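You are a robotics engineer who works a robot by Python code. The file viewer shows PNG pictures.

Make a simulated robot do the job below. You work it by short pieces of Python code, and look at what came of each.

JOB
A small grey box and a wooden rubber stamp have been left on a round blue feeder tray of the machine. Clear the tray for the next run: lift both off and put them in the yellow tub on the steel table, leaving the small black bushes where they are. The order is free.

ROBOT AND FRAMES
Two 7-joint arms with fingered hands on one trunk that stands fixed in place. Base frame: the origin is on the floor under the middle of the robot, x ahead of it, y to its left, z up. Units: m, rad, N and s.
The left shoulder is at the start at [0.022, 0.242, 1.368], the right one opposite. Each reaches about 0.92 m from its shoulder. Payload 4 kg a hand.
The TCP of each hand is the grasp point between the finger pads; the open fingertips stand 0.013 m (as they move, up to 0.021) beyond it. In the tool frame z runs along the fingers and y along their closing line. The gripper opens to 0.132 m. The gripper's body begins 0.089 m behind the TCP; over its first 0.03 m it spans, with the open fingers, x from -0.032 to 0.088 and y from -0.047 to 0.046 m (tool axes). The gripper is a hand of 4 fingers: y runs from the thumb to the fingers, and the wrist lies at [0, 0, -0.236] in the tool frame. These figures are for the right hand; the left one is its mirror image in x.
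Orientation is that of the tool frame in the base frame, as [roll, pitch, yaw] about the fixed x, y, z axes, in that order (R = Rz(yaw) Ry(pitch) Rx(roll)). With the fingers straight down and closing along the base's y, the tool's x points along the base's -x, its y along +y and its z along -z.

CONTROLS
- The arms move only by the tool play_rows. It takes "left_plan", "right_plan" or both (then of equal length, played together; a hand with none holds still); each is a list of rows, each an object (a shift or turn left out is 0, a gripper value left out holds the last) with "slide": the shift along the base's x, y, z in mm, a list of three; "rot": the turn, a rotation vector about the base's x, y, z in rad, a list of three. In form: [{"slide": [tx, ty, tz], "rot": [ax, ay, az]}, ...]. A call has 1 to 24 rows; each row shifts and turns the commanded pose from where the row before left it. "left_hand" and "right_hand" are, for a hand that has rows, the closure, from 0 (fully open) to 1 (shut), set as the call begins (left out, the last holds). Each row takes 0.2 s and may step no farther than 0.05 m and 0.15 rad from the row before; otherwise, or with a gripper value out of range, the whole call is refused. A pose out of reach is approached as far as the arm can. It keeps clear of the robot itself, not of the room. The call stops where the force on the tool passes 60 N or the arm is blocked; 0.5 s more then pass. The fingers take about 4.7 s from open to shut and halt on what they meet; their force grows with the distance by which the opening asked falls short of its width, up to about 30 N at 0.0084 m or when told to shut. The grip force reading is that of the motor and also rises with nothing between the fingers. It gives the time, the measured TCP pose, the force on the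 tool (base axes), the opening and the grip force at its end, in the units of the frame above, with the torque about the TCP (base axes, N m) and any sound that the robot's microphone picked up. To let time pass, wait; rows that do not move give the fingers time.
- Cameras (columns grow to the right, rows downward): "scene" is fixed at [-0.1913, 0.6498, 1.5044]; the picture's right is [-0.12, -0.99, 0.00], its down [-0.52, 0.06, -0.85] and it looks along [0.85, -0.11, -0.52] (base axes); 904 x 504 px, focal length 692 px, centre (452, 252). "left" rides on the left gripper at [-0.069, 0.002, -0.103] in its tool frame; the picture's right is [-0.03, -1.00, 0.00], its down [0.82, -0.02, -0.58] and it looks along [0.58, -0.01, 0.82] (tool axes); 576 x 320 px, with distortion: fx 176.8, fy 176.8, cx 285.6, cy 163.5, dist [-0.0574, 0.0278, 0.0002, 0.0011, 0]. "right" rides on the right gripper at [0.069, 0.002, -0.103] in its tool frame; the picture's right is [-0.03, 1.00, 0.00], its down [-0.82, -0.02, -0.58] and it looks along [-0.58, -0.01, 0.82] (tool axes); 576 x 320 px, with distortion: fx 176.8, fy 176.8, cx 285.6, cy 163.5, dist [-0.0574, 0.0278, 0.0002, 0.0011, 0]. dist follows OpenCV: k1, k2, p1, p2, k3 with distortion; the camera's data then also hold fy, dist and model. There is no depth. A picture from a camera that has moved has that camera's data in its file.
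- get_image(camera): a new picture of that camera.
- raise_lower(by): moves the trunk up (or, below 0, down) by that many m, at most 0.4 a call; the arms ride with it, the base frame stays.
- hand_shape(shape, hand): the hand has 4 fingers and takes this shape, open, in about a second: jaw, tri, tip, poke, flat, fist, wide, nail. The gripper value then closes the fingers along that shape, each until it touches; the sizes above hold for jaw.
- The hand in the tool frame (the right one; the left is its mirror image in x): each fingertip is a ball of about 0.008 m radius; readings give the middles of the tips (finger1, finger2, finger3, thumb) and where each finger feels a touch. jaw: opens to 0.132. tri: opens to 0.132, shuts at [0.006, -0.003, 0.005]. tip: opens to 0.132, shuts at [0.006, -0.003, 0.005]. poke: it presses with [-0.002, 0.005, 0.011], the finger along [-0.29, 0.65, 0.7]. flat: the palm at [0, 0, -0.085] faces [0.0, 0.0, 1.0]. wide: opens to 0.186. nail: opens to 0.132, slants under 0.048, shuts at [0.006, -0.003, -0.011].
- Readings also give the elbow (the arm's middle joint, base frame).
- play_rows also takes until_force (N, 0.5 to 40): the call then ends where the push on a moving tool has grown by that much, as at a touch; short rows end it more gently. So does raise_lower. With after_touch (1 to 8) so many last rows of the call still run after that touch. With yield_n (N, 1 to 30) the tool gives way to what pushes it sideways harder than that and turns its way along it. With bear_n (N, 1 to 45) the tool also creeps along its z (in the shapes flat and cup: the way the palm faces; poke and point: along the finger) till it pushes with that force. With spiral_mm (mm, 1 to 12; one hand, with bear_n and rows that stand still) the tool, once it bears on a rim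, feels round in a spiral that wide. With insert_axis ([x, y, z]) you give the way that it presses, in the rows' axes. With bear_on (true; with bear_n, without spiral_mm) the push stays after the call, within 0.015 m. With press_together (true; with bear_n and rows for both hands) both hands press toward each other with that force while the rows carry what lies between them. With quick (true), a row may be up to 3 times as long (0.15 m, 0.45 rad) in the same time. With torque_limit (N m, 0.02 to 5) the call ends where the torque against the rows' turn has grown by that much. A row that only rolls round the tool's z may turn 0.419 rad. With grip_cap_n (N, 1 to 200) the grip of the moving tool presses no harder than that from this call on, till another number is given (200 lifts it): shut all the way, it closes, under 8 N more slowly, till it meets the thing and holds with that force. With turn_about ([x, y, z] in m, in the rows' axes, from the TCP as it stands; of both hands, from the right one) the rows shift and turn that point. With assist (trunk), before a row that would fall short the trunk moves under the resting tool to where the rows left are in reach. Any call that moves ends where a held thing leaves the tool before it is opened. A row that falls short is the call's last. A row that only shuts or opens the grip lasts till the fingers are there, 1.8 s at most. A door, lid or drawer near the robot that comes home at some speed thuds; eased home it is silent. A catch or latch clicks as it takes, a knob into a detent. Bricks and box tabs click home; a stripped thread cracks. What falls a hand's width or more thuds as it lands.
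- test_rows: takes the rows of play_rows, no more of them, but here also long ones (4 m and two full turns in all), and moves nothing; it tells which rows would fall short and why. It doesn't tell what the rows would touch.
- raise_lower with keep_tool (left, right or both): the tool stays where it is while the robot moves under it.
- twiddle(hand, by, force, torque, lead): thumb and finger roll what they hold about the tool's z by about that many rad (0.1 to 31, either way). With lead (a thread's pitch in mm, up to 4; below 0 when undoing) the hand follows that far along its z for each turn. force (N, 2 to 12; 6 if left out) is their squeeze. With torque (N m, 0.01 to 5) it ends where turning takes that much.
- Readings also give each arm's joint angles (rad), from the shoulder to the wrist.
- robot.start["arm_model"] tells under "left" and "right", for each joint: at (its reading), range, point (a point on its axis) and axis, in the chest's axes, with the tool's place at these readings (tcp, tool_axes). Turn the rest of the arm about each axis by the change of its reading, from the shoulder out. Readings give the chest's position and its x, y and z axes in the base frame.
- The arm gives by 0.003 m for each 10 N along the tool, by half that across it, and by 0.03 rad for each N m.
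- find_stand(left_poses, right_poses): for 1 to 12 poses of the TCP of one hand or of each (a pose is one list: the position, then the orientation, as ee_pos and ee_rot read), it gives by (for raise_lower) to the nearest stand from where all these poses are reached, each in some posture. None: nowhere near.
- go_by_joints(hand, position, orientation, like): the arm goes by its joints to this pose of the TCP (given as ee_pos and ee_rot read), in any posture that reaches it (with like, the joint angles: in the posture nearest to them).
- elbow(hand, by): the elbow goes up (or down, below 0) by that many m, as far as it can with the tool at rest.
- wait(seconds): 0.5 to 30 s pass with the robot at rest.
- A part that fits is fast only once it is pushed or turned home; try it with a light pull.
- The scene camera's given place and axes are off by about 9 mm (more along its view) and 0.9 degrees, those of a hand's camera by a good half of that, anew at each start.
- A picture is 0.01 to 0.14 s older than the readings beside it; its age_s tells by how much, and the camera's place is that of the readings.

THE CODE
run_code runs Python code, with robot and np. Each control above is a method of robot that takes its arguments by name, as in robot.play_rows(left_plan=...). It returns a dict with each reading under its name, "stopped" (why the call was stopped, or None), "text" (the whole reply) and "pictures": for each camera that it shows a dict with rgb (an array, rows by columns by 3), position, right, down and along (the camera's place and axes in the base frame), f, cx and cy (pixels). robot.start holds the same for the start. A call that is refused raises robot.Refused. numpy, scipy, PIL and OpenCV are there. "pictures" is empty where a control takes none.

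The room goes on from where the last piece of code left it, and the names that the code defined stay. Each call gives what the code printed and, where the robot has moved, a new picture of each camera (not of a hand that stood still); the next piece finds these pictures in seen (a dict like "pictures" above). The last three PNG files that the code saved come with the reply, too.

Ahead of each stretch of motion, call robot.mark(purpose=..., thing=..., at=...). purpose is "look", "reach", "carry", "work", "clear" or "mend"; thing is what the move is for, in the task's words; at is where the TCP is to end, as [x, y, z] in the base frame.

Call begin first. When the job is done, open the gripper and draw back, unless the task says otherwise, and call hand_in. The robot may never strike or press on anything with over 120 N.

Request:
begin()

```text
The code runs in /workdir/runs/start0.
time_s: 0.0
left_ee_pos: [0.3555, 0.4819, 1.2654]
left_ee_rot: [3.141, 0.0, 3.14]
left_ft_force: [-0.6, 0.4, -0.2]
left_ft_torque: [0.03, -0.02, 0.01]
left_width: 0.1318
left_gripper_force: 0.2
left_shape: jaw
left_fingertips: [[-0.0178, 0.0734, 0.0048], [0.0181, 0.0744, 0.0051], [0.0189, -0.0739, 0.0045], [-0.0178, -0.0741, 0.0052]]
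left_joint angles: [0.103, 1.955, 0.017, 1.955, -1.173, 1.534, -1.211]
left_elbow: [0.0406, 0.5708, 1.5035]
right_ee_pos: [0.463, 0.0865, 1.2466]
right_ee_rot: [-3.14, 0.0, 3.141]
right_ft_force: [-0.5, 0.2, -0.1]
right_ft_torque: [0.01, -0.04, -0.02]
right_width: 0.1316
right_gripper_force: 0.1
right_shape: jaw
right_fingertips: [[0.0178, 0.0746, 0.0047], [-0.0184, 0.0738, 0.0048], [-0.0182, -0.0743, 0.0048], [0.0182, -0.0738, 0.0051]]
right_joint angles: [1.58, -0.007, -1.229, 1.391, 1.508, -1.906, -0.185]
right_elbow: [0.3741, -0.2131, 1.377]
trunk travel left (down, up): [-0.594, 0.162]
chest position: [0.0039, 0.0013, 1.3676]
chest axes: [[1.0, -0.0002, -0.0082], [0.0002, 1.0, -0.0001], [0.0082, 0.0001, 1.0]]
at 0 s; pictures: scene, right, left
```

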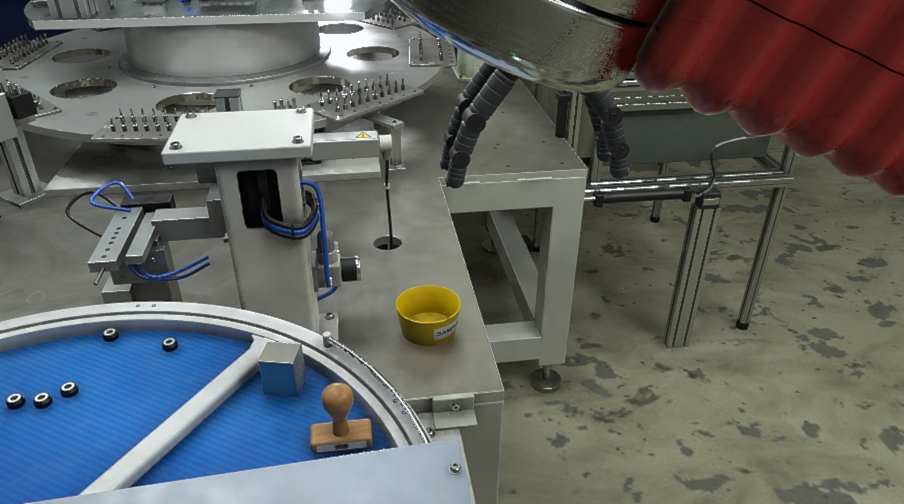

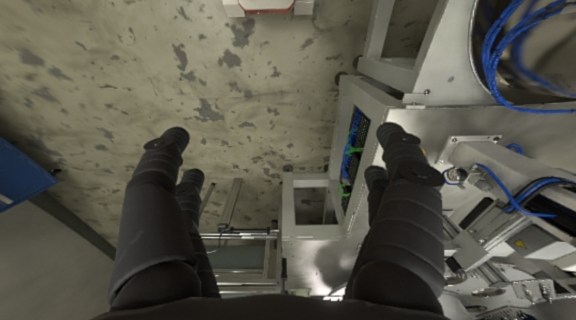

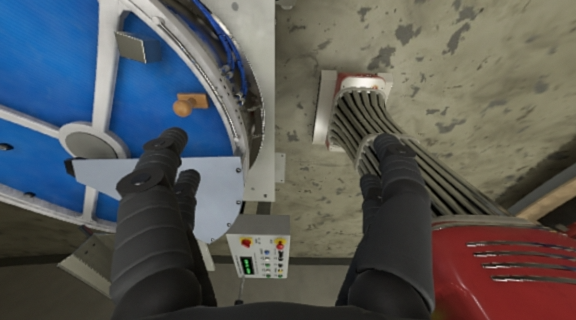

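```python
from PIL import Image
import cv2
S=robot.start
print(S.keys())
for k,p in S['pictures'].items():
    print(k,{a:(np.round(b,4).tolist() if a!='rgb' and not isinstance(b,str) else None) for a,b in p.items() if a!='rgb'})
print(S['arm_model'])
def up(p,name,box=None,s=3):
    im=Image.fromarray(p['rgb'])
    if box: im=im.crop(box)
    im=im.resize((im.width*s,im.height*s),Image.BICUBIC); im.save(name)
P0=S['pictures']
up(P0['scene'],'a.png',(200,250,520,504),4)
up(P0['left'],'b.png',(0,0,320,260),4)
up(P0['right'],'c.png',None,2)
```

```text
dict_keys(['stopped', 'text', 'time_s', 'left_ee_pos', 'left_ee_rot', 'left_ft_force', 'left_ft_torque', 'left_width', 'left_gripper_force', 'left_shape', 'left_fingertips', 'left_joint angles', 'left_elbow', 'right_ee_pos', 'right_ee_rot', 'right_ft_force', 'right_ft_torque', 'right_width', 'right_gripper_force', 'right_shape', 'right_fingertips', 'right_joint angles', 'right_elbow', 'trunk travel left (down, up)', 'chest position', 'chest axes', 'pictures', 'arm_model'])
scene {'position': [-0.1913, 0.6498, 1.5044], 'right': [-0.1242, -0.9923, 0.0], 'down': [-0.516, 0.0646, -0.8542], 'along': [0.8475, -0.1061, -0.52], 'f': 692.4, 'cx': 452.0, 'cy': 252.0, 'age_s': 0.087}
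right {'position': [0.3915, 0.0897, 1.3481], 'right': [0.0252, 0.9997, 0.0004], 'down': [0.8169, -0.0208, 0.5764], 'along': [0.5762, -0.0141, -0.8171], 'f': 176.8, 'cx': 285.6, 'cy': 163.5, 'fy': 176.8, 'dist': [-0.0574, 0.0278, 0.0002, 0.0011, 0.0], 'model': None, 'age_s': 0.046}
left {'position': [0.4264, 0.4848, 1.3692], 'right': [0.0252, -0.9997, -0.0001], 'down': [-0.8157, -0.0206, 0.5781], 'along': [-0.5779, -0.0145, -0.816], 'f': 176.8, 'cx': 285.6, 'cy': 163.5, 'fy': 176.8, 'dist': [-0.0574, 0.0278, 0.0002, 0.0011, 0.0], 'model': None, 'age_s': 0.046}
{'left': {'at': [0.1028, 1.95494, 0.01676, 1.9539, -1.17251, 1.5338, -1.21056], 'range': [[-1.15192, 2.96706], [-0.40143, 2.56563], [-2.56563, 2.56563], [0.03491, 2.51327], [-2.86234, 2.86234], [-2.00713, 2.00713], [-3.00197, 3.00197]], 'point': [[0.019, 0.1703, 0.0015], [0.019, 0.2423, 0.0015], [0.0149, 0.3406, 0.0411], [0.036, 0.5699, 0.137], [0.144, 0.5596, 0.146], [0.3516, 0.4813, 0.1395], [0.3521, 0.4813, 0.0845]], 'axis': [[0.0, -1.0, -0.0001], [0.9946, 0.0, 0.1033], [0.0387, -0.9271, -0.3728], [0.1125, 0.3747, -0.9203], [-0.9354, 0.3525, 0.0292], [0.3527, 0.9357, 0.0027], [-0.0083, 0.0003, 1.0]], 'slides': [False, False, False, False, False, False, False], 'tcp': [0.3536, 0.4813, -0.0969], 'tool_axes': [[-1.0, 0.0001, -0.0083], [0.0001, 1.0, -0.0003], [0.0083, -0.0003, -1.0]]}, 'right': {'at': [1.57917, -0.00663, -1.22958, 1.39085, 1.50814, -1.90642, -0.18431], 'range': [[-1.15192, 2.96706], [-0.40143, 2.56563], [-2.56563, 2.56563], [0.03491, 2.51327], [-2.86234, 2.86234], [-2.00713, 2.00713], [-3.00197, 3.00197]], 'point': [[0.019, -0.1705, 0.0015], [0.019, -0.2425, 0.0015], [0.1251, -0.2418, 0.0024], [0.3723, -0.2111, 0.015], [0.4205, -0.1192, 0.048], [0.4582, 0.0869, 0.1214], [0.4587, 0.0869, 0.0664]], 'axis':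 [[0.0, -1.0, -0.0001], [0.009, 0.0001, -1.0], [0.9999, 0.0066, 0.009], [-0.0063, -0.3348, 0.9423], [0.17, 0.9282, 0.3309], [0.9831, -0.1829, 0.008], [0.0082, 0.0002, -1.0]], 'slides': [False, False, False, False, False, False, False], 'tcp': [0.4601, 0.0869, -0.1149], 'tool_axes': [[-1.0, -0.0003, -0.0082], [-0.0003, 1.0, 0.0002], [0.0082, 0.0002, -1.0]]}}
at 0 s; pictures: a.png, b.png, c.png
```

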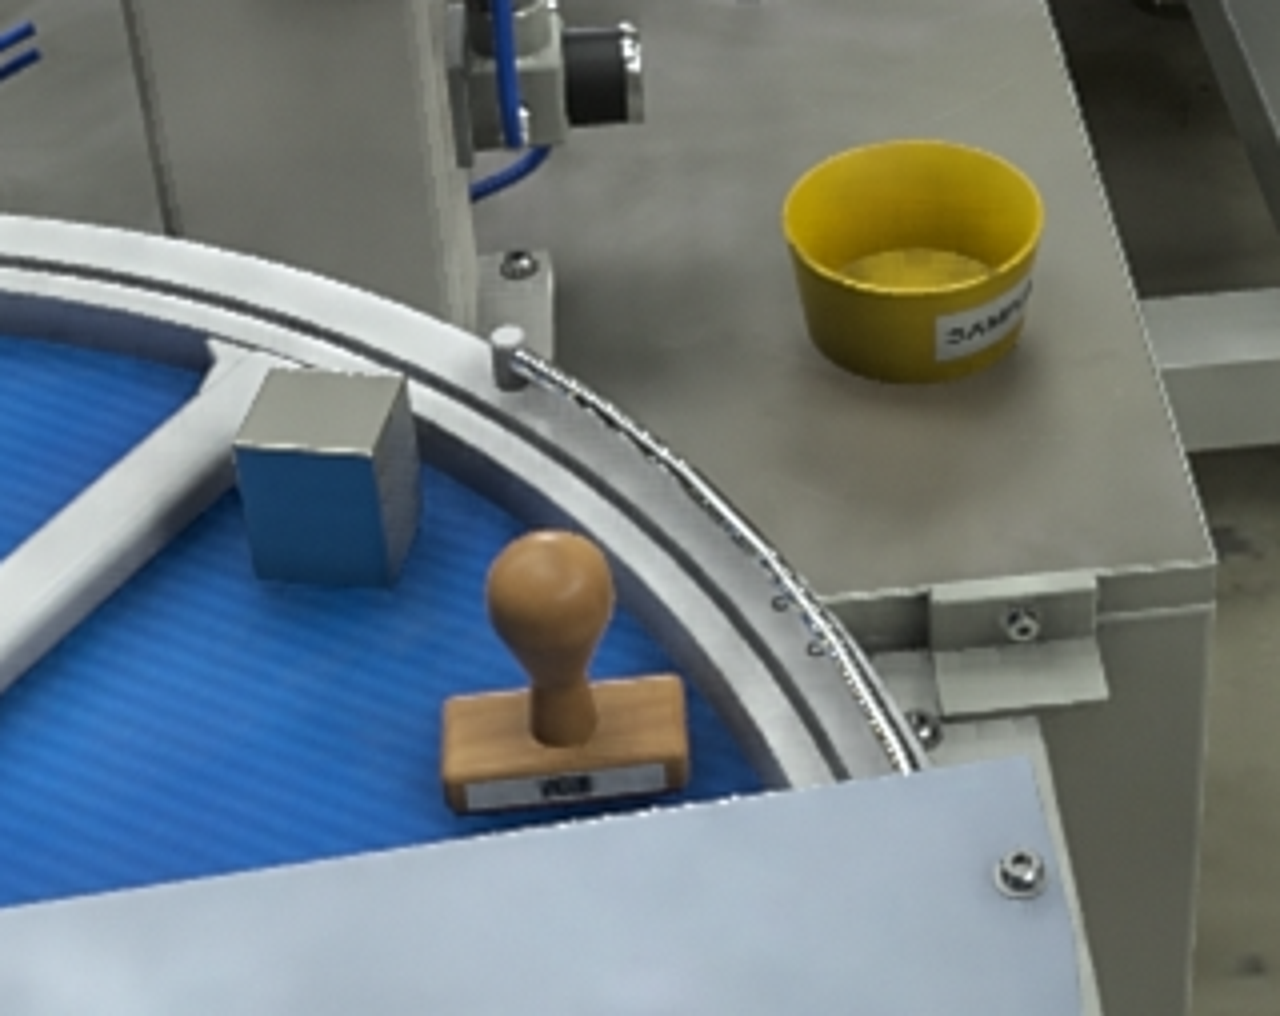

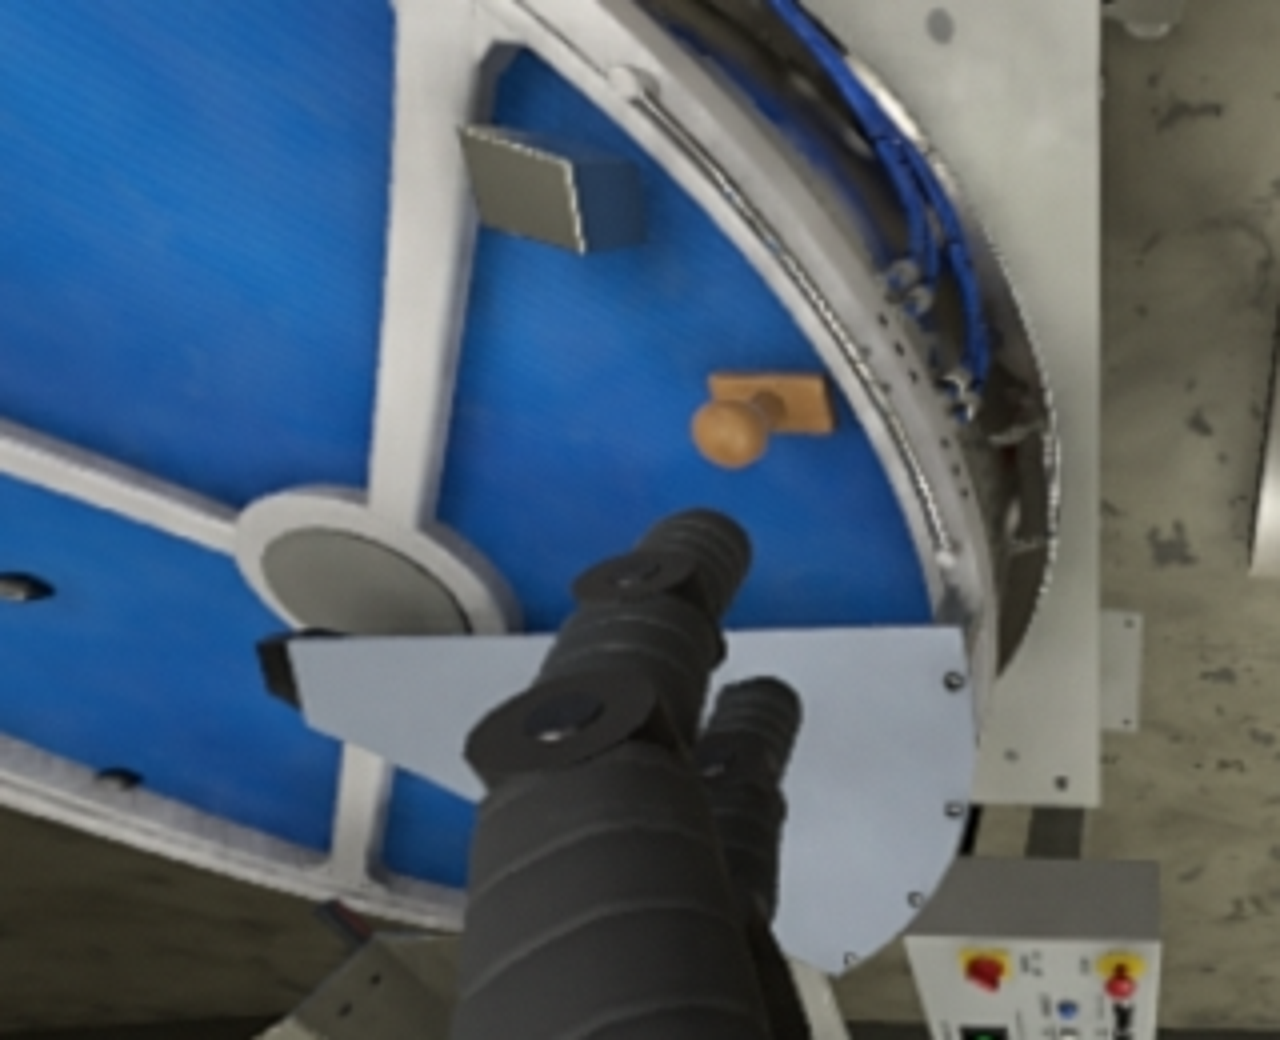

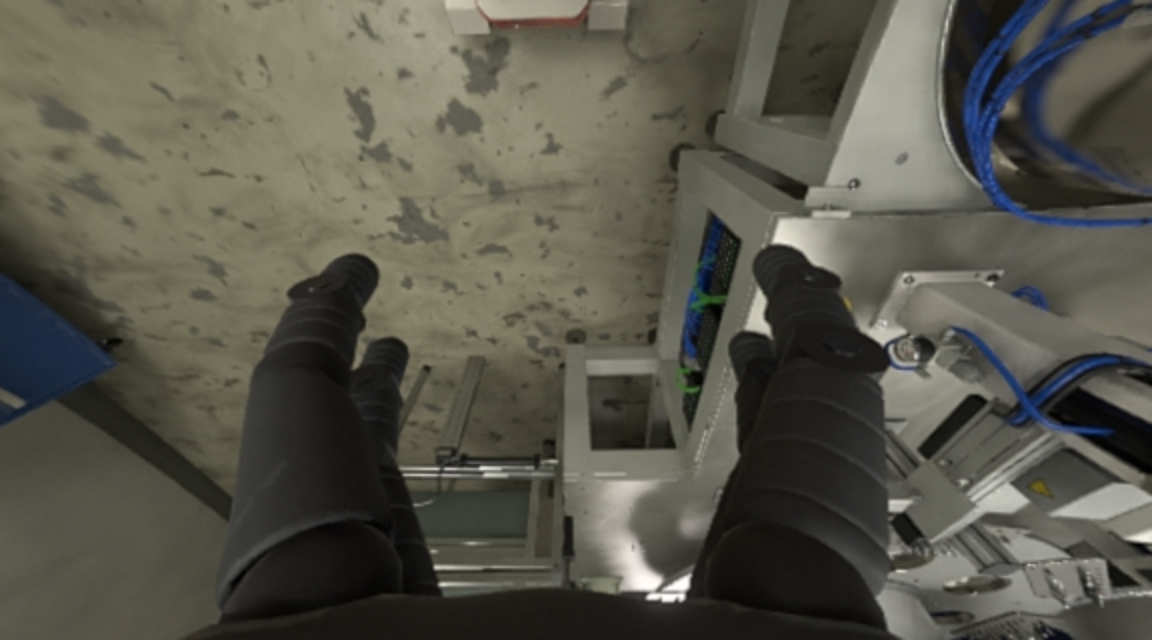

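```python
from scipy.spatial.transform import Rotation as Rot
def ray(p,u,v):
    if p.get('dist') is not None:
        K=np.array([[p['f'],0,p['cx']],[0,p.get('fy',p['f']),p['cy']],[0,0,1]])
        xy=cv2.undistortPointsIter(np.array([[[u,v]]],float),K,np.array(p['dist'],float),None,None,(3,100,1e-9))[0,0]
    else: xy=((u-p['cx'])/p['f'],(v-p['cy'])/p['f'])
    d=np.array(p['along'])+xy[0]*np.array(p['right'])+xy[1]*np.array(p['down'])
    return np.array(p['position'],float),d/np.linalg.norm(d)
def proj(p,X):
    X=np.atleast_2d(X)-np.array(p['position'])
    c=np.stack([X@np.array(p['right']),X@np.array(p['down']),X@np.array(p['along'])],1)
    K=np.array([[p['f'],0,p['cx']],[0,p.get('fy') or p['f'],p['cy']],[0,0,1]])
    d=np.array(p['dist'],float) if p.get('dist') is not None else np.zeros(5)
    return cv2.projectPoints(c,np.zeros(3),np.zeros(3),K,d)[0][:,0]
def tri(*rs):
    A=np.zeros((3,3));b=np.zeros(3)
    for o,d in rs:
        M=np.eye(3)-np.outer(d,d);A+=M;b+=M@o
    X=np.linalg.solve(A,b)
    return X,[round(float(np.linalg.norm(np.cross(X-o,d))),4) for o,d in rs]
def onz(r,z):
    o,d=r;return o+d*(z-o[2])/d[2]
sc=lambda x,y:ray(P0['scene'],200+x/4,250+y/4)
lf=lambda x,y:ray(P0['left'],x/4,y/4)
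rt=lambda x,y:ray(P0['right'],x/2,y/2)
pts={'box NL':((236,445),(482,222)),'box NR':((372,453),(584,252)),'box FR':((405,376),(570,160)),'box FL':((270,369),(462,128)),
'box bNR':((390,585),(645,243)),'box bFR':((422,510),(637,163)),'knob':((550,592),(729,432)),'st FL':((445,697),(710,374)),'st FR':((683,674),(825,375)),'st NR':((690,752),(833,432)),
'post':((507,338),(625,80)),'plate corner':((1030,760),(962,627)),'screw':((1019,870),(953,681))}
for k,(a,b) in pts.items():
    X,e=tri(sc(*a),lf(*b));print(k,X.round(4),e)
print('table corner',tri(sc(1215,565),rt(778,217)))
print('col screw',tri(sc(518,263),rt(909,279)))
print('screw2',tri(sc(922,730),rt(854,184)))
up(P0['right'],'c.png',(360,70,576,260),5)
up(P0['scene'],'a.png',(150,80,530,380),3)
```

```text
box NL [0.4013 0.7799 1.0153] [0.0054, 0.0054]
box NR [0.3916 0.7418 1.0159] [0.007, 0.007]
box FR [0.4255 0.7348 1.0137] [0.0076, 0.0076]
box FL [0.4341 0.7733 1.0132] [0.0069, 0.0069]
box bNR [0.3915 0.742  0.9692] [0.0071, 0.0071]
box bFR [0.4248 0.7353 0.966 ] [0.0074, 0.0074]
knob [0.316  0.6916 1.0317] [0.0072, 0.0072]
st FL [0.3317 0.7217 0.9839] [0.0081, 0.0081]
st FR [0.3323 0.66   0.9843] [0.0091, 0.0091]
st NR [0.3025 0.6597 0.9878] [0.0081, 0.0081]
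post [0.4534 0.7079 1.0025] [0.0083, 0.0083]
plate corner [0.2235 0.5838 1.0593] [0.0094, 0.0094]
screw [0.1907 0.5911 1.0636] [0.0087, 0.0087]
table corner (array([0.60438893, 0.45921564, 0.73976833]), [0.0134, 0.0134])
col screw (array([0.71746502, 0.71977025, 0.80446795]), [0.0342, 0.0342])
screw2 (array([0.5519318 , 0.58313735, 0.72176919]), [0.0104, 0.0104])
at 0 s; pictures: c.png, a.png
```

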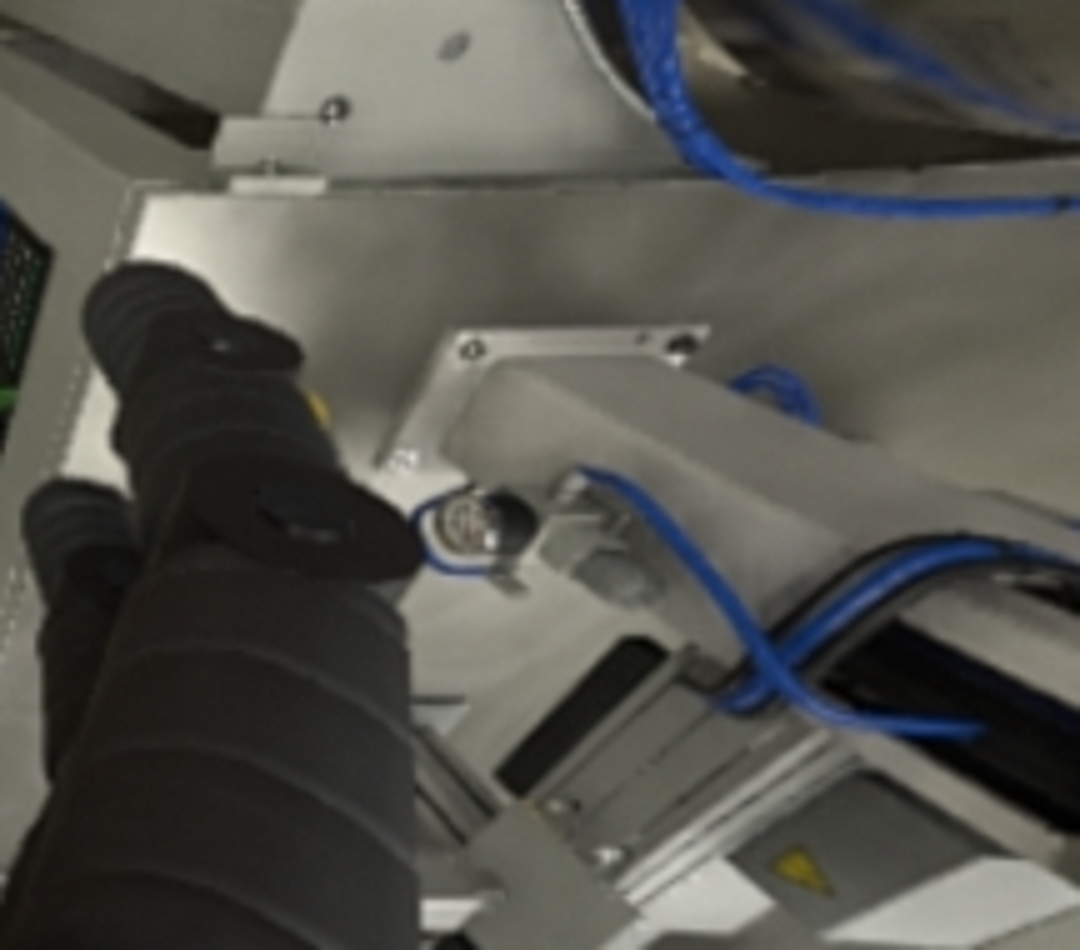

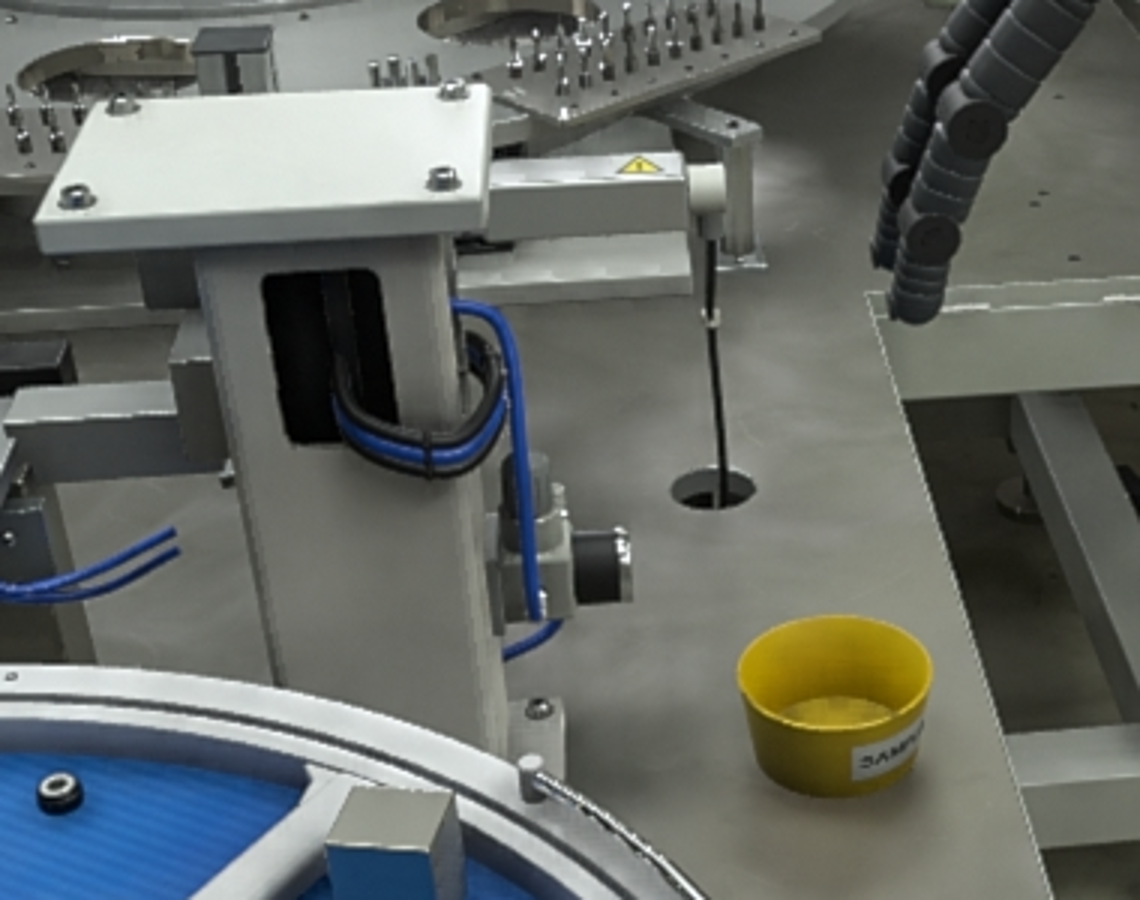

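```python
from PIL import ImageDraw
def Rm(rpy): return Rot.from_euler('xyz',rpy).as_matrix()
def tips(r,h='left'): return np.array(r[h+'_ee_pos'])+np.array(r[h+'_fingertips'])@Rm(r[h+'_ee_rot']).T
def over(p,name,X=None,box=None,s=3,rad=0,lines=None):
    im=Image.fromarray(p['rgb'])
    if box is None: box=(0,0,im.width,im.height)
    im=im.crop(box); im=im.resize((im.width*s,im.height*s),Image.BICUBIC)
    d=ImageDraw.Draw(im)
    if X is not None:
      for x,uv in zip(np.atleast_2d(X),proj(p,X)):
        u,v=(uv-np.array(box[:2]))*s
        r=max(2,rad*p['f']*s/((x-np.array(p['position']))@np.array(p['along'])))
        d.ellipse([u-r,v-r,u+r,v+r],outline=(255,0,0))
    for L in (lines or []):
        uv=(proj(p,np.array(L))-np.array(box[:2]))*s
        d.line([tuple(a) for a in uv],fill=(0,255,0))
    im.save(name)
over(P0['scene'],'a.png',tips(S),(420,100,660,220),5,0.008)
over(P0['left'],'b.png',tips(S),(120,100,450,230),4,0.008)
over(P0['right'],'c.png',tips(S,'right'),(120,100,450,230),4,0.008)
```

```text
at 0 s; pictures: a.png, b.png, c.png
```

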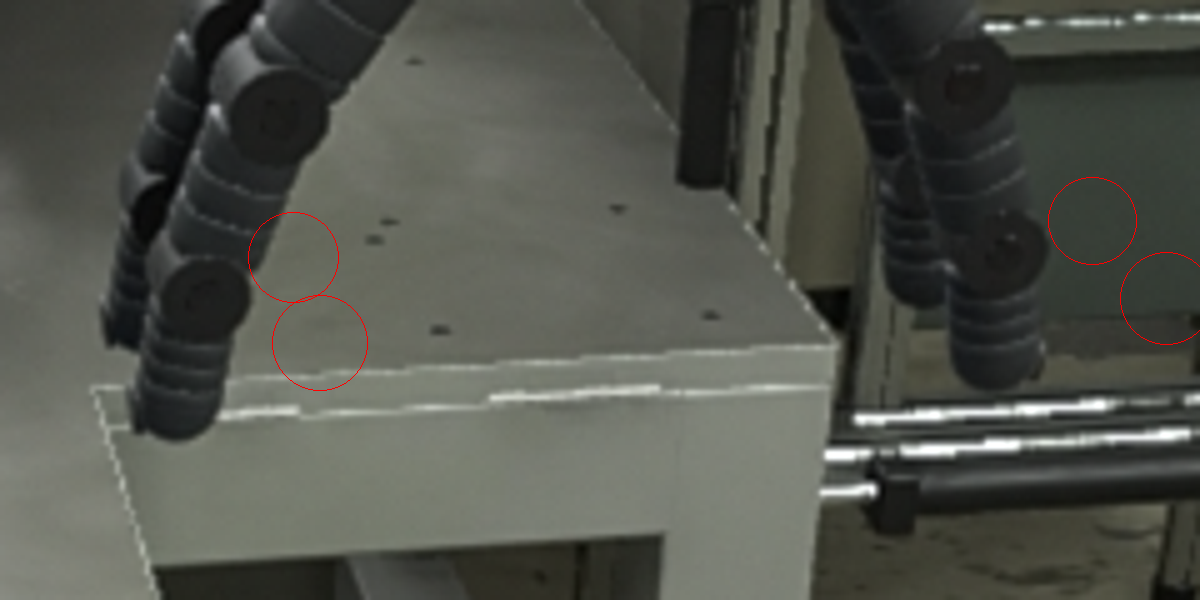

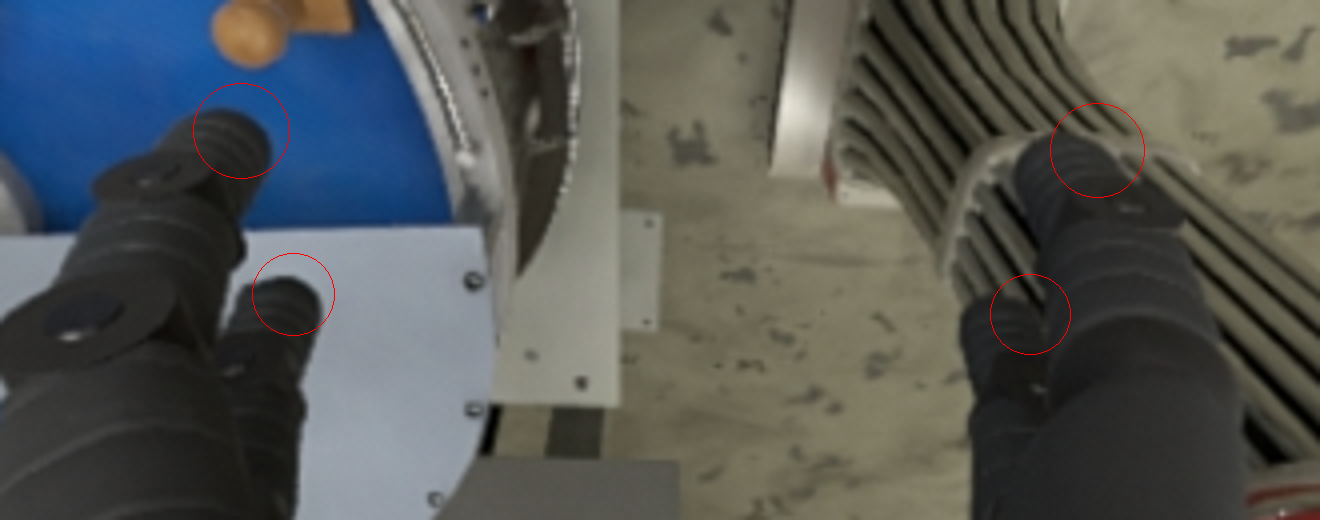

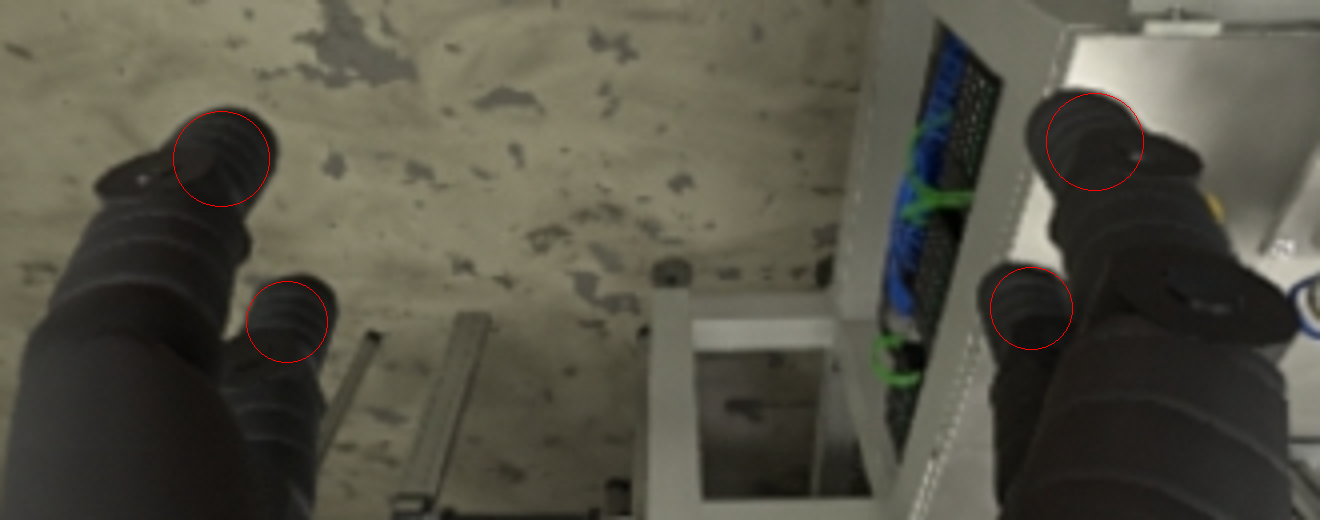

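```python
from scipy.optimize import least_squares
def corr(p,c):
    q=dict(p);A=np.array([p['right'],p['down'],p['along']],float).T
    q['position']=np.array(p['position'])+A@c[:3]
    B=A@Rot.from_rotvec(c[3:]).as_matrix()
    q['right'],q['down'],q['along']=B.T
    return q
print(proj(P0['scene'],tips(S)),proj(P0['left'],tips(S)),proj(P0['right'],tips(S,'right')))
known=[] # cam, pic, X, uv, sigma
def addtips(cam,p,T,uvs,sig,c=np.zeros(6),shift=(0,0)):
    pr=proj(corr(p,c),T)+np.array(shift)
    for uv in uvs:
        i=np.argmin(np.linalg.norm(pr-np.array(uv),axis=1)); known.append((cam,p,T[i],np.array(uv),sig))
addtips('scene',P0['scene'],tips(S),[(420+x/5,100+y/5) for x,y in [(178,395),(148,305),(995,343),(927,265)]],1.2,shift=(-32,10))
addtips('left',P0['left'],tips(S),[(120+x/4,100+y/4) for x,y in [(220,158),(278,318),(1066,178),(1003,338)]],1.5)
addtips('right',P0['right'],tips(S,'right'),[(120+x/4,100+y/4) for x,y in [(226,156),(294,316),(1078,137),(1021,304)]],1.5)
obs={}
for k,(a,b) in pts.items():
    obs[k]=[('scene',P0['scene'],(200+a[0]/4,250+a[1]/4)),('left',P0['left'],(b[0]/4,b[1]/4))]
r5=lambda x,y:(360+x/5,70+y/5)
s4=lambda x,y:(200+x/4,250+y/4)
obs['table corner']=[('scene',P0['scene'],s4(1215,565)),('right',P0['right'],r5(145,195))]
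obs['screw2']=[('scene',P0['scene'],s4(922,730)),('right',P0['right'],r5(335,108))]
obs['col screw far']=[('scene',P0['scene'],s4(518,263)),('right',P0['right'],r5(404,460))]
obs['gauge']=[('scene',P0['scene'],s4(638,73)),('right',P0['right'],r5(466,523))]
obs['bracket']=[('scene',P0['scene'],s4(1107,697)),('right',P0['right'],r5(220,120))]
cams=['scene','left','right']
def BA():
    keys=list(obs)
    X0=[tri(*[ray(p,*uv) for c,p,uv in obs[k]])[0] for k in keys]
    pri=np.array([.007,.007,.011,.012,.012,.012]+[.004,.004,.006,.007,.007,.007]*2)
    def res(v):
        C={c:v[6*i:6*i+6] for i,c in enumerate(cams)}
        r=[v[:18]/pri]
        for c,p,X,uv,s in known: r.append((proj(corr(p,C[c]),X)[0]-uv)/s)
        for i,k in enumerate(keys):
            for c,p,uv in obs[k]: r.append((proj(corr(p,C[c]),v[18+3*i:21+3*i])[0]-np.array(uv))/(1.0 if c=='scene' else 0.7))
        return np.concatenate(r)
    s=least_squares(res,np.concatenate([np.zeros(18)]+X0),loss='soft_l1',f_scale=2)
    C={c:s.x[6*i:6*i+6] for i,c in enumerate(cams)}
    cov=np.sqrt(np.diag(np.linalg.inv(s.jac.T@s.jac)))
    XX={k:s.x[18+3*i:21+3*i] for i,k in enumerate(keys)}
    for c in cams: print(c,C[c].round(4))
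    for i,k in enumerate(keys): print(k,XX[k].round(4),cov[18+3*i:21+3*i].round(4),[np.round(proj(corr(p,C[c]),XX[k])[0]-uv,1).tolist() for c,p,uv in obs[k]])
    print('cost',s.cost)
    return C,XX
C,XX=BA()
```

```text
[[478.62116138 151.54197301]
 [484.03895005 168.63281265]
 [653.34327001 159.71069106]
 [638.57516324 144.17734241]] [[180.43683079 132.73845927]
 [193.39190266 173.64169793]
 [377.53651226 178.67416971]
 [394.42628895 137.58759634]] [[393.74100779 135.47321654]
 [377.8439885  177.02202606]
 [191.77789031 180.53278721]
 [175.38725224 139.80173346]]
scene [ 0.0063 -0.0063 -0.0144  0.0006  0.0293  0.0078]
left [ 0.004  -0.0044 -0.0017  0.0016  0.0036  0.    ]
right [ 0.0006  0.0007 -0.003  -0.0025  0.0012  0.0023]
box NL [0.4054 0.7593 1.0236] [0.0023 0.0029 0.0033] [[-0.6, -0.4], [0.4, -0.0]]
box NR [0.3956 0.722  1.0237] [0.0022 0.0025 0.0031] [[0.1, 0.1], [-0.1, 0.0]]
box FR [0.4281 0.7139 1.0231] [0.0022 0.0026 0.0032] [[0.4, 0.2], [-0.2, 0.0]]
box FL [0.4363 0.7513 1.0231] [0.0024 0.0029 0.0034] [[0.6, 0.4], [-0.4, 0.0]]
box bNR [0.3953 0.7226 0.9766] [0.0024 0.0027 0.0038] [[-0.3, -0.2], [0.3, 0.0]]
box bFR [0.4276 0.7149 0.975 ] [0.0025 0.0028 0.0039] [[-0.4, -0.3], [0.3, 0.0]]
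knob [0.3216 0.6747 1.0358] [0.002  0.002  0.0028] [[-0.2, -0.1], [0.2, 0.0]]
st FL [0.3367 0.7044 0.9887] [0.0023 0.0024 0.0034] [[0.5, 0.2], [-0.4, -0.0]]
st FR [0.3368 0.6431 0.9883] [0.0022 0.002  0.0033] [[0.1, 0.0], [-0.1, -0.0]]
st NR [0.3073 0.6434 0.9904] [0.0022 0.002  0.0033] [[-0.4, -0.1], [0.4, 0.0]]
post [0.4546 0.6867 1.0132] [0.0023 0.0025 0.0035] [[0.1, 0.1], [-0.1, 0.0]]
plate corner [0.2278 0.5692 1.0589] [0.002  0.0014 0.0024] [[0.1, 0.0], [-0.2, -0.0]]
screw [0.1947 0.5771 1.0624] [0.0021 0.0015 0.0025] [[0.0, 0.0], [-0.0, -0.0]]
table corner [0.5873 0.4342 0.7704] [0.0048 0.0031 0.0067] [[0.0, 0.0], [0.0, 0.0]]
screw2 [0.5379 0.5561 0.7495] [0.0048 0.0034 0.0068] [[-0.0, -0.0], [-0.0, -0.0]]
col screw far [0.7998 0.7008 0.7884] [0.0079 0.0055 0.0083] [[0.1, 0.1], [0.1, 0.1]]
gauge [0.7684 0.6431 0.9029] [0.0065 0.0044 0.0062] [[-0.1, -0.3], [-0.1, -0.2]]
bracket [0.5457 0.484  0.7477] [0.0047 0.0032 0.0068] [[0.2, 0.2], [0.2, 0.3]]
cost 8.848594140737855
at 0 s; pictures: none, as the robot has not moved
```

```python
ps=corr(P0['scene'],C['scene']);pl=corr(P0['left'],C['left']);pr=corr(P0['right'],C['right'])
def circ(P):
    P=np.array(P);A=np.c_[2*P[:,:2],np.ones(len(P))];s=np.linalg.lstsq(A,(P[:,:2]**2).sum(1),rcond=None)[0]
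    return s[:2].round(4),round(np.sqrt(s[2]+s[0]**2+s[1]**2),4)
rim=[(783,215),(1044,213),(915,141),(915,292),(820,165),(1005,162),(825,270),(1008,268)]
bot=[(915,381),(860,372),(820,348),(970,371),(1010,343)]
print('bottom',circ([onz(ray(ps,*s4(*a)),0.77) for a in bot]))
for z in (0.82,0.83,0.835,0.84):print(z,circ([onz(ray(ps,*s4(*a)),z) for a in rim]))
print('inner floor far',onz(ray(ps,*s4(915,250)),0.773))
print('yellow in right', [onz(ray(pr,*r5(325,410)),z).round(3) for z in (0.77,0.8,0.83)])
s3=lambda x,y:(150+x/3,80+y/3)
def onx(r,x):
    o,d=r;return o+d*(x-o[0])/d[0]
print('col base corners',[onz(ray(pr,*r5(*a)),0.782).round(3) for a in [(452,327),(710,325),(378,465),(490,365)]])
for x in (0.66,0.69,0.72):
    print(x,'cap NR',onx(ray(ps,*s3(487,203)),x).round(3),'cap NL',onx(ray(ps,*s3(37,222)),x).round(3),'col edge',onx(ray(ps,*s3(452,240)),x).round(3),onx(ray(ps,*s3(505,740)),x).round(3),'cable',onx(ray(ps,*s3(500,400)),x).round(3))
print('warn sign',tri(ray(ps,*s3(640,166)),ray(pr,*r5(800,872))))
print('spoke top', [onz(ray(pl,x/4,y/4),0.995).round(3) for x,y in [(478,60),(420,520),(395,10),(370,480)]])
print('spoke top sc', [onz(ray(ps,*s4(x,y)),0.995).round(3) for x,y in [(235,425),(0,650),(200,395),(0,570)]])
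print('rim in', [onz(ray(pl,x/4,y/4),0.995).round(3) for x,y in [(530,50),(640,140),(740,250),(840,390),(900,510),(930,610)]])
print('rim in sc', [onz(ray(ps,*s4(x,y)),0.995).round(3) for x,y in [(420,415),(530,490),(640,585),(740,710),(790,785)]])
th=np.linspace(0,2*np.pi,40)
```

```text
bottom (array([0.7636, 0.5305]), np.float64(0.047))
0.82 (array([0.7688, 0.5293]), np.float64(0.0559))
0.83 (array([0.7549, 0.531 ]), np.float64(0.0551))
0.835 (array([0.7479, 0.5318]), np.float64(0.0547))
0.84 (array([0.741 , 0.5326]), np.float64(0.0543))
inner floor far [0.8058047  0.52479732 0.773     ]
yellow in right [array([0.762, 0.633, 0.77 ]), array([0.743, 0.605, 0.8  ]), array([0.724, 0.577, 0.83 ])]
col base corners [array([0.685, 0.684, 0.782]), array([0.689, 0.865, 0.782]), array([0.808, 0.688, 0.782]), array([0.718, 0.73 , 0.782])]
0.66 cap NR [0.66  0.693 1.163] cap NL [0.66  0.88  1.164] col edge [0.66  0.709 1.146] [0.66  0.711 0.872] cable [0.66  0.696 1.066]
0.69 cap NR [0.69  0.694 1.15 ] cap NL [0.69  0.888 1.152] col edge [0.69  0.712 1.133] [0.69  0.714 0.849] cable [0.69  0.698 1.05 ]
0.72 cap NR [0.72  0.696 1.138] cap NL [0.72  0.896 1.14 ] col edge [0.72  0.714 1.12 ] [0.72  0.716 0.827] cable [0.72  0.7   1.034]
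warn sign (array([0.79342921, 0.62308326, 1.12530471]), [0.002, 0.002])
spoke top [array([0.459, 0.754, 0.995]), array([0.253, 0.897, 0.995]), array([0.471, 0.776, 0.995]), array([0.277, 0.911, 0.995])]
spoke top sc [array([0.449, 0.766, 0.995]), array([0.364, 0.819, 0.995]), array([0.464, 0.778, 0.995]), array([0.396, 0.824, 0.995])]
rim in [array([0.463, 0.731, 0.995]), array([0.436, 0.699, 0.995]), array([0.395, 0.668, 0.995]), array([0.331, 0.634, 0.995]), array([0.265, 0.613, 0.995]), array([0.198, 0.606, 0.995])]
rim in sc [array([0.446, 0.713, 0.995]), array([0.408, 0.682, 0.995]), array([0.365, 0.653, 0.995]), array([0.315, 0.63 , 0.995]), array([0.288, 0.619, 0.995])]
at 0 s; pictures: none, as the robot has not moved
```

```python
R0=np.diag([-1.,1,-1])
def Rt(phi,tau): return (Rot.from_euler('z',phi,degrees=True)*Rot.from_euler('y',-tau,degrees=True)).as_matrix()@R0
def pose(p,phi,tau): return [float(a) for a in p]+Rot.from_matrix(Rt(phi,tau)).as_euler('xyz').tolist()
print('act end',[onx(ray(ps,*s3(*a)),0.79).round(3) for a in [(725,170),(725,210),(685,230),(712,240)]],'hole',onz(ray(ps,*s3(715,490)),0.77).round(3))
for tau in (0,20,30,40):
    G=[pose([0.405,0.74,1.005],-14,tau),pose([0.32,0.675,1.036],0,tau),pose([0.32,0.675,1.12],0,tau)]
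    for phi in (0,20):
        T=[pose([0.77,0.53,0.80],phi,tau),pose([0.75,0.53,0.90],phi,tau)]
        for n,L in (('tub',T),('all',G+T)):
            try: r=robot.find_stand(left_poses=L);print(tau,phi,n,r['text'])
            except Exception as e: print(tau,phi,n,e)
    print(tau,'grasp',robot.find_stand(left_poses=G)['text'])
```

```text
act end [array([0.79, 0.58, 1.12]), array([0.79 , 0.581, 1.098]), array([0.79 , 0.602, 1.089]), array([0.79 , 0.588, 1.082])] hole [1.067 0.578 0.77 ]
0 0 tub by: None
0 0 all by: None
0 20 tub by: None
0 20 all by: None
0 grasp by: -0.1
20 0 tub by: None
20 0 all by: None
20 20 tub by: None
20 20 all by: None
20 grasp by: -0.1
30 0 tub by: -0.5
30 0 all by: -0.4
30 20 tub by: -0.5
30 20 all by: -0.4
30 grasp by: -0.1
40 0 tub by: -0.5
40 0 all by: -0.4
40 20 tub by: -0.5
40 20 all by: -0.4
40 grasp by: -0.2
at 0 s; pictures: scene
```

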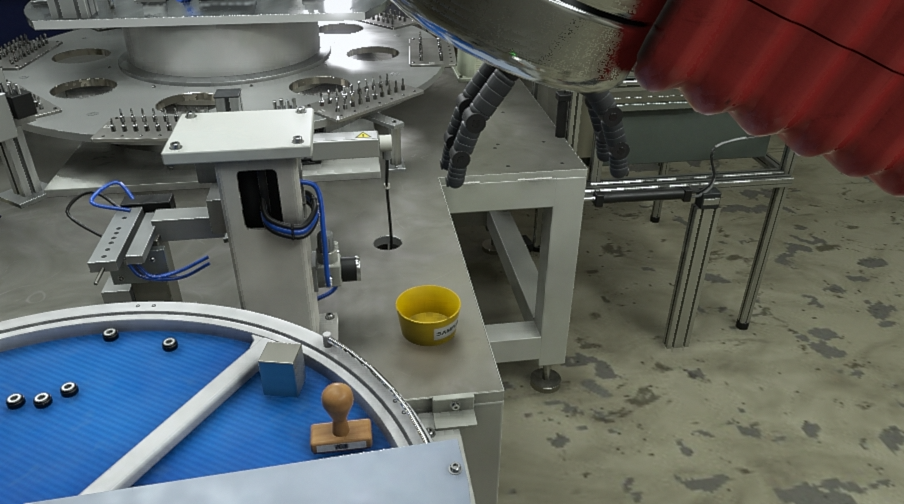

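```python
for z in (1.37,1.2,1.1,1.0,0.9,0.8):
    out=[]
    for x in (0.88,0.91,0.93,0.95,0.97,0.99,1.02,1.05):
        out.append((x,robot.find_stand(left_poses=[pose([x,0.242,z],0,89)])['text']))
    print(z,out)
for tau in (30,35,40,45,50):
    print(tau,[robot.find_stand(left_poses=[pose([x,0.535,z],20,tau)])['text'] for x,z in ((0.75,0.83),(0.785,0.81),(0.785,0.9),(0.8,0.81),(0.82,0.81))])
```

```text
1.37 [(0.88, 'by: 0.0'), (0.91, 'by: None'), (0.93, 'by: None'), (0.95, 'by: None'), (0.97, 'by: None'), (0.99, 'by: None'), (1.02, 'by: None'), (1.05, 'by: None')]
1.2 [(0.88, 'by: -0.3'), (0.91, 'by: -0.3'), (0.93, 'by: -0.3'), (0.95, 'by: None'), (0.97, 'by: None'), (0.99, 'by: None'), (1.02, 'by: None'), (1.05, 'by: None')]
1.1 [(0.88, 'by: -0.4'), (0.91, 'by: -0.4'), (0.93, 'by: -0.4'), (0.95, 'by: -0.4'), (0.97, 'by: None'), (0.99, 'by: None'), (1.02, 'by: None'), (1.05, 'by: None')]
1.0 [(0.88, 'by: -0.5'), (0.91, 'by: -0.5'), (0.93, 'by: -0.5'), (0.95, 'by: -0.5'), (0.97, 'by: -0.5'), (0.99, 'by: -0.5'), (1.02, 'by: None'), (1.05, 'by: None')]
0.9 [(0.88, 'by: -0.5'), (0.91, 'by: -0.5'), (0.93, 'by: -0.5'), (0.95, 'by: -0.5'), (0.97, 'by: -0.5'), (0.99, 'by: -0.5'), (1.02, 'by: None'), (1.05, 'by: None')]
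0.8 [(0.88, 'by: -0.5'), (0.91, 'by: -0.5'), (0.93, 'by: -0.5'), (0.95, 'by: -0.5'), (0.97, 'by: -0.5'), (0.99, 'by: -0.5'), (1.02, 'by: None'), (1.05, 'by: None')]
30 ['by: -0.5', 'by: -0.5', 'by: None', 'by: -0.5', 'by: None']
35 ['by: -0.5', 'by: -0.5', 'by: -0.4', 'by: -0.5', 'by: -0.5']
40 ['by: -0.5', 'by: -0.5', 'by: -0.4', 'by: -0.5', 'by: -0.5']
45 ['by: -0.5', 'by: -0.5', 'by: -0.4', 'by: -0.5', 'by: -0.5']
50 ['by: -0.4', 'by: -0.5', 'by: -0.5', 'by: -0.5', 'by: -0.5']
at 0 s; pictures: scene
```

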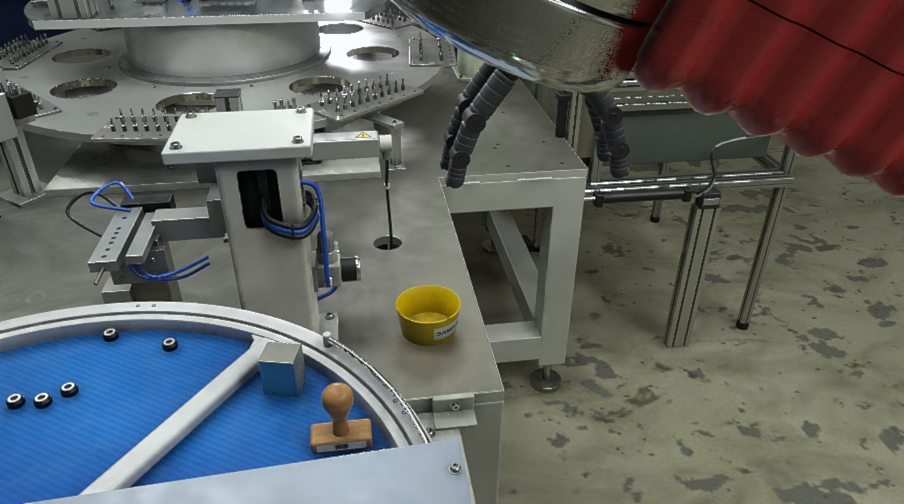

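```python
def show(r):
    for k in ['stopped','time_s','left_ee_pos','left_ee_rot','left_ft_force','left_ft_torque','left_width','left_gripper_force','left_fingertips','left_joint angles','left_elbow','right_ee_pos','chest position','chest axes']:
        print(k,r.get(k))
    for k in r:
        if 'touch' in k or 'sound' in k: print(k,r[k])
robot.mark(purpose='reach',thing='small grey box',at=[0.41,0.738,1.01])
r=robot.hand_shape(shape='tip',hand='left');print(r['left_fingertips'],r['left_width'])
r=robot.raise_lower(by=-0.15);print(r['text'])
```

```text
[[-0.0178, 0.0734, 0.0048], [0.0181, 0.0744, 0.0051], [0.0189, -0.0739, 0.0045], [-0.0178, -0.0741, 0.0052]] 0.1318
time_s: 3.4
left_ee_pos: [0.3572, 0.4806, 1.1159]
left_ee_rot: [3.141, 0.0, 3.14]
left_ft_force: [0.1, 0.3, 0.2]
left_ft_torque: [-0.01, 0.04, 0.03]
left_width: 0.1318
left_gripper_force: 0.1
left_shape: tip
left_fingertips: [[-0.0178, 0.0734, 0.0048], [0.0181, 0.0744, 0.0051], [0.0189, -0.0739, 0.0045], [-0.0178, -0.0741, 0.0052]]
left_joint angles: [0.23, 1.878, 0.005, 1.983, -1.216, 1.621, -1.176]
left_elbow: [0.0434, 0.5783, 1.3287]
right_ee_pos: [0.4613, 0.0869, 1.0976]
right_ee_rot: [-3.14, 0.0, 3.141]
right_ft_force: [0.1, 0.1, -0.3]
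right_ft_torque: [0.0, -0.02, 0.05]
right_width: 0.1316
right_gripper_force: 0.0
right_shape: jaw
right_fingertips: [[0.0178, 0.0746, 0.0047], [-0.0184, 0.0738, 0.0048], [-0.0182, -0.0743, 0.0048], [0.0182, -0.0738, 0.0051]]
right_joint angles: [1.538, -0.037, -1.114, 1.433, 1.41, -2.012, -0.157]
right_elbow: [0.3857, -0.203, 1.1996]
trunk travel left (down, up): [-0.444, 0.312]
chest position: [0.0133, 0.0003, 1.2163]
chest axes: [[0.9987, -0.0002, -0.0511], [0.0002, 1.0, 0.0001], [0.0511, -0.0001, 0.9987]]
at 3 s; pictures: scene, right, left
```

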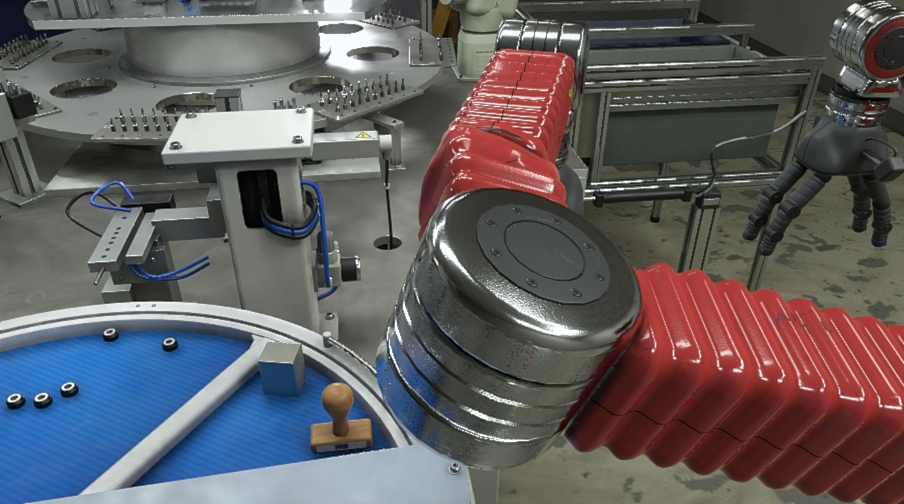

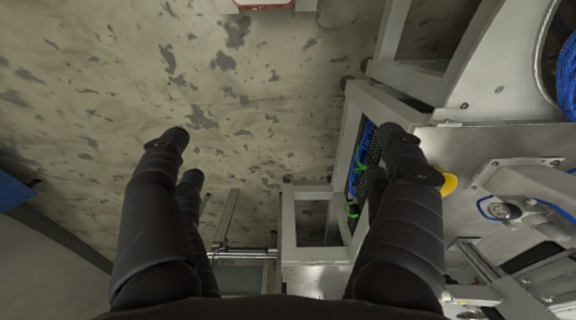

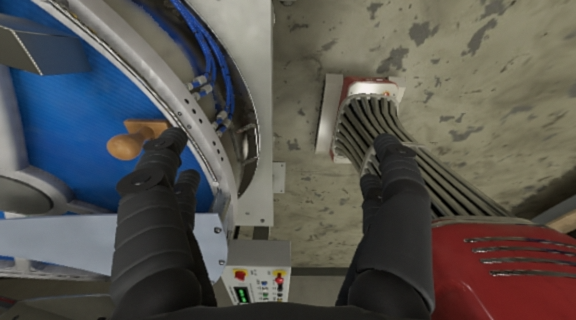

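```python
P1=dict(seen); R1=r
from scipy.interpolate import PchipInterpolator
def rows_to(r,way,R=None,n=10,ease=True,rspan=(0,1)):
    p0=np.array(r['left_ee_pos']);Ra=Rm(r['left_ee_rot'])
    W=np.vstack([p0,np.atleast_2d(way)])
    d=np.r_[0,np.cumsum(np.linalg.norm(np.diff(W,axis=0),axis=1))];d/=d[-1]
    f=PchipInterpolator(d,W)
    t=np.linspace(0,1,n+1); s=(0.6*(3*t**2-2*t**3)+0.4*t) if ease else t
    Pp=f(s)
    rv=np.zeros(3) if R is None else Rot.from_matrix(R@Ra.T).as_rotvec()
    a=np.clip((s-rspan[0])/(rspan[1]-rspan[0]),0,1)
    return [{'slide':((Pp[i+1]-Pp[i])*1000).tolist(),'rot':(rv*(a[i+1]-a[i])).tolist()} for i in range(n)]
rows=rows_to(r,[[0.385,0.64,1.118],[0.398,0.741,1.085]],Rt(-14,35),n=12)
t=robot.test_rows(left_plan=rows);print(t['text'])
```

```text
every row is in reach
left fingertips at the last pose, as now bent (base frame): [[0.431, 0.809, 1.092], [0.403, 0.816, 1.071], [0.367, 0.673, 1.071], [0.396, 0.666, 1.092]]
at 3 s; pictures: scene
```

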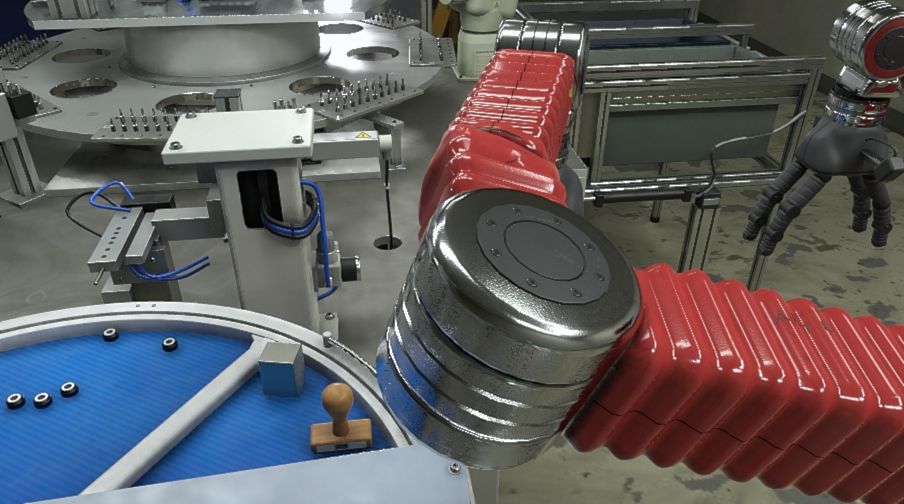

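```python
r=robot.play_rows(left_plan=rows,left_hand=0.5);show(r)
```

```text
stopped None
time_s 6.8
left_ee_pos [0.3965, 0.7407, 1.0869]
left_ee_rot [-3.14, 0.608, 2.903]
left_ft_force [-0.7, -0.1, 0.6]
left_ft_torque [0.0, -0.04, -0.02]
left_width 0.0665
left_gripper_force 0.1
left_fingertips [[-0.0182, 0.0411, 0.0051], [0.0176, 0.041, 0.0047], [0.0178, -0.0404, 0.0046], [-0.0174, -0.0419, 0.0063]]
left_joint angles [0.953, 1.827, -0.948, 1.276, -0.976, 1.152, -2.4]
left_elbow [-0.0048, 0.5918, 1.2713]
right_ee_pos [0.4632, 0.0868, 1.096]
chest position [0.0137, 0.0005, 1.2162]
chest axes [[0.9987, -0.0001, -0.0514], [0.0001, 1.0, -0.0001], [0.0514, 0.0001, 0.9987]]
at 7 s; pictures: scene, left
```

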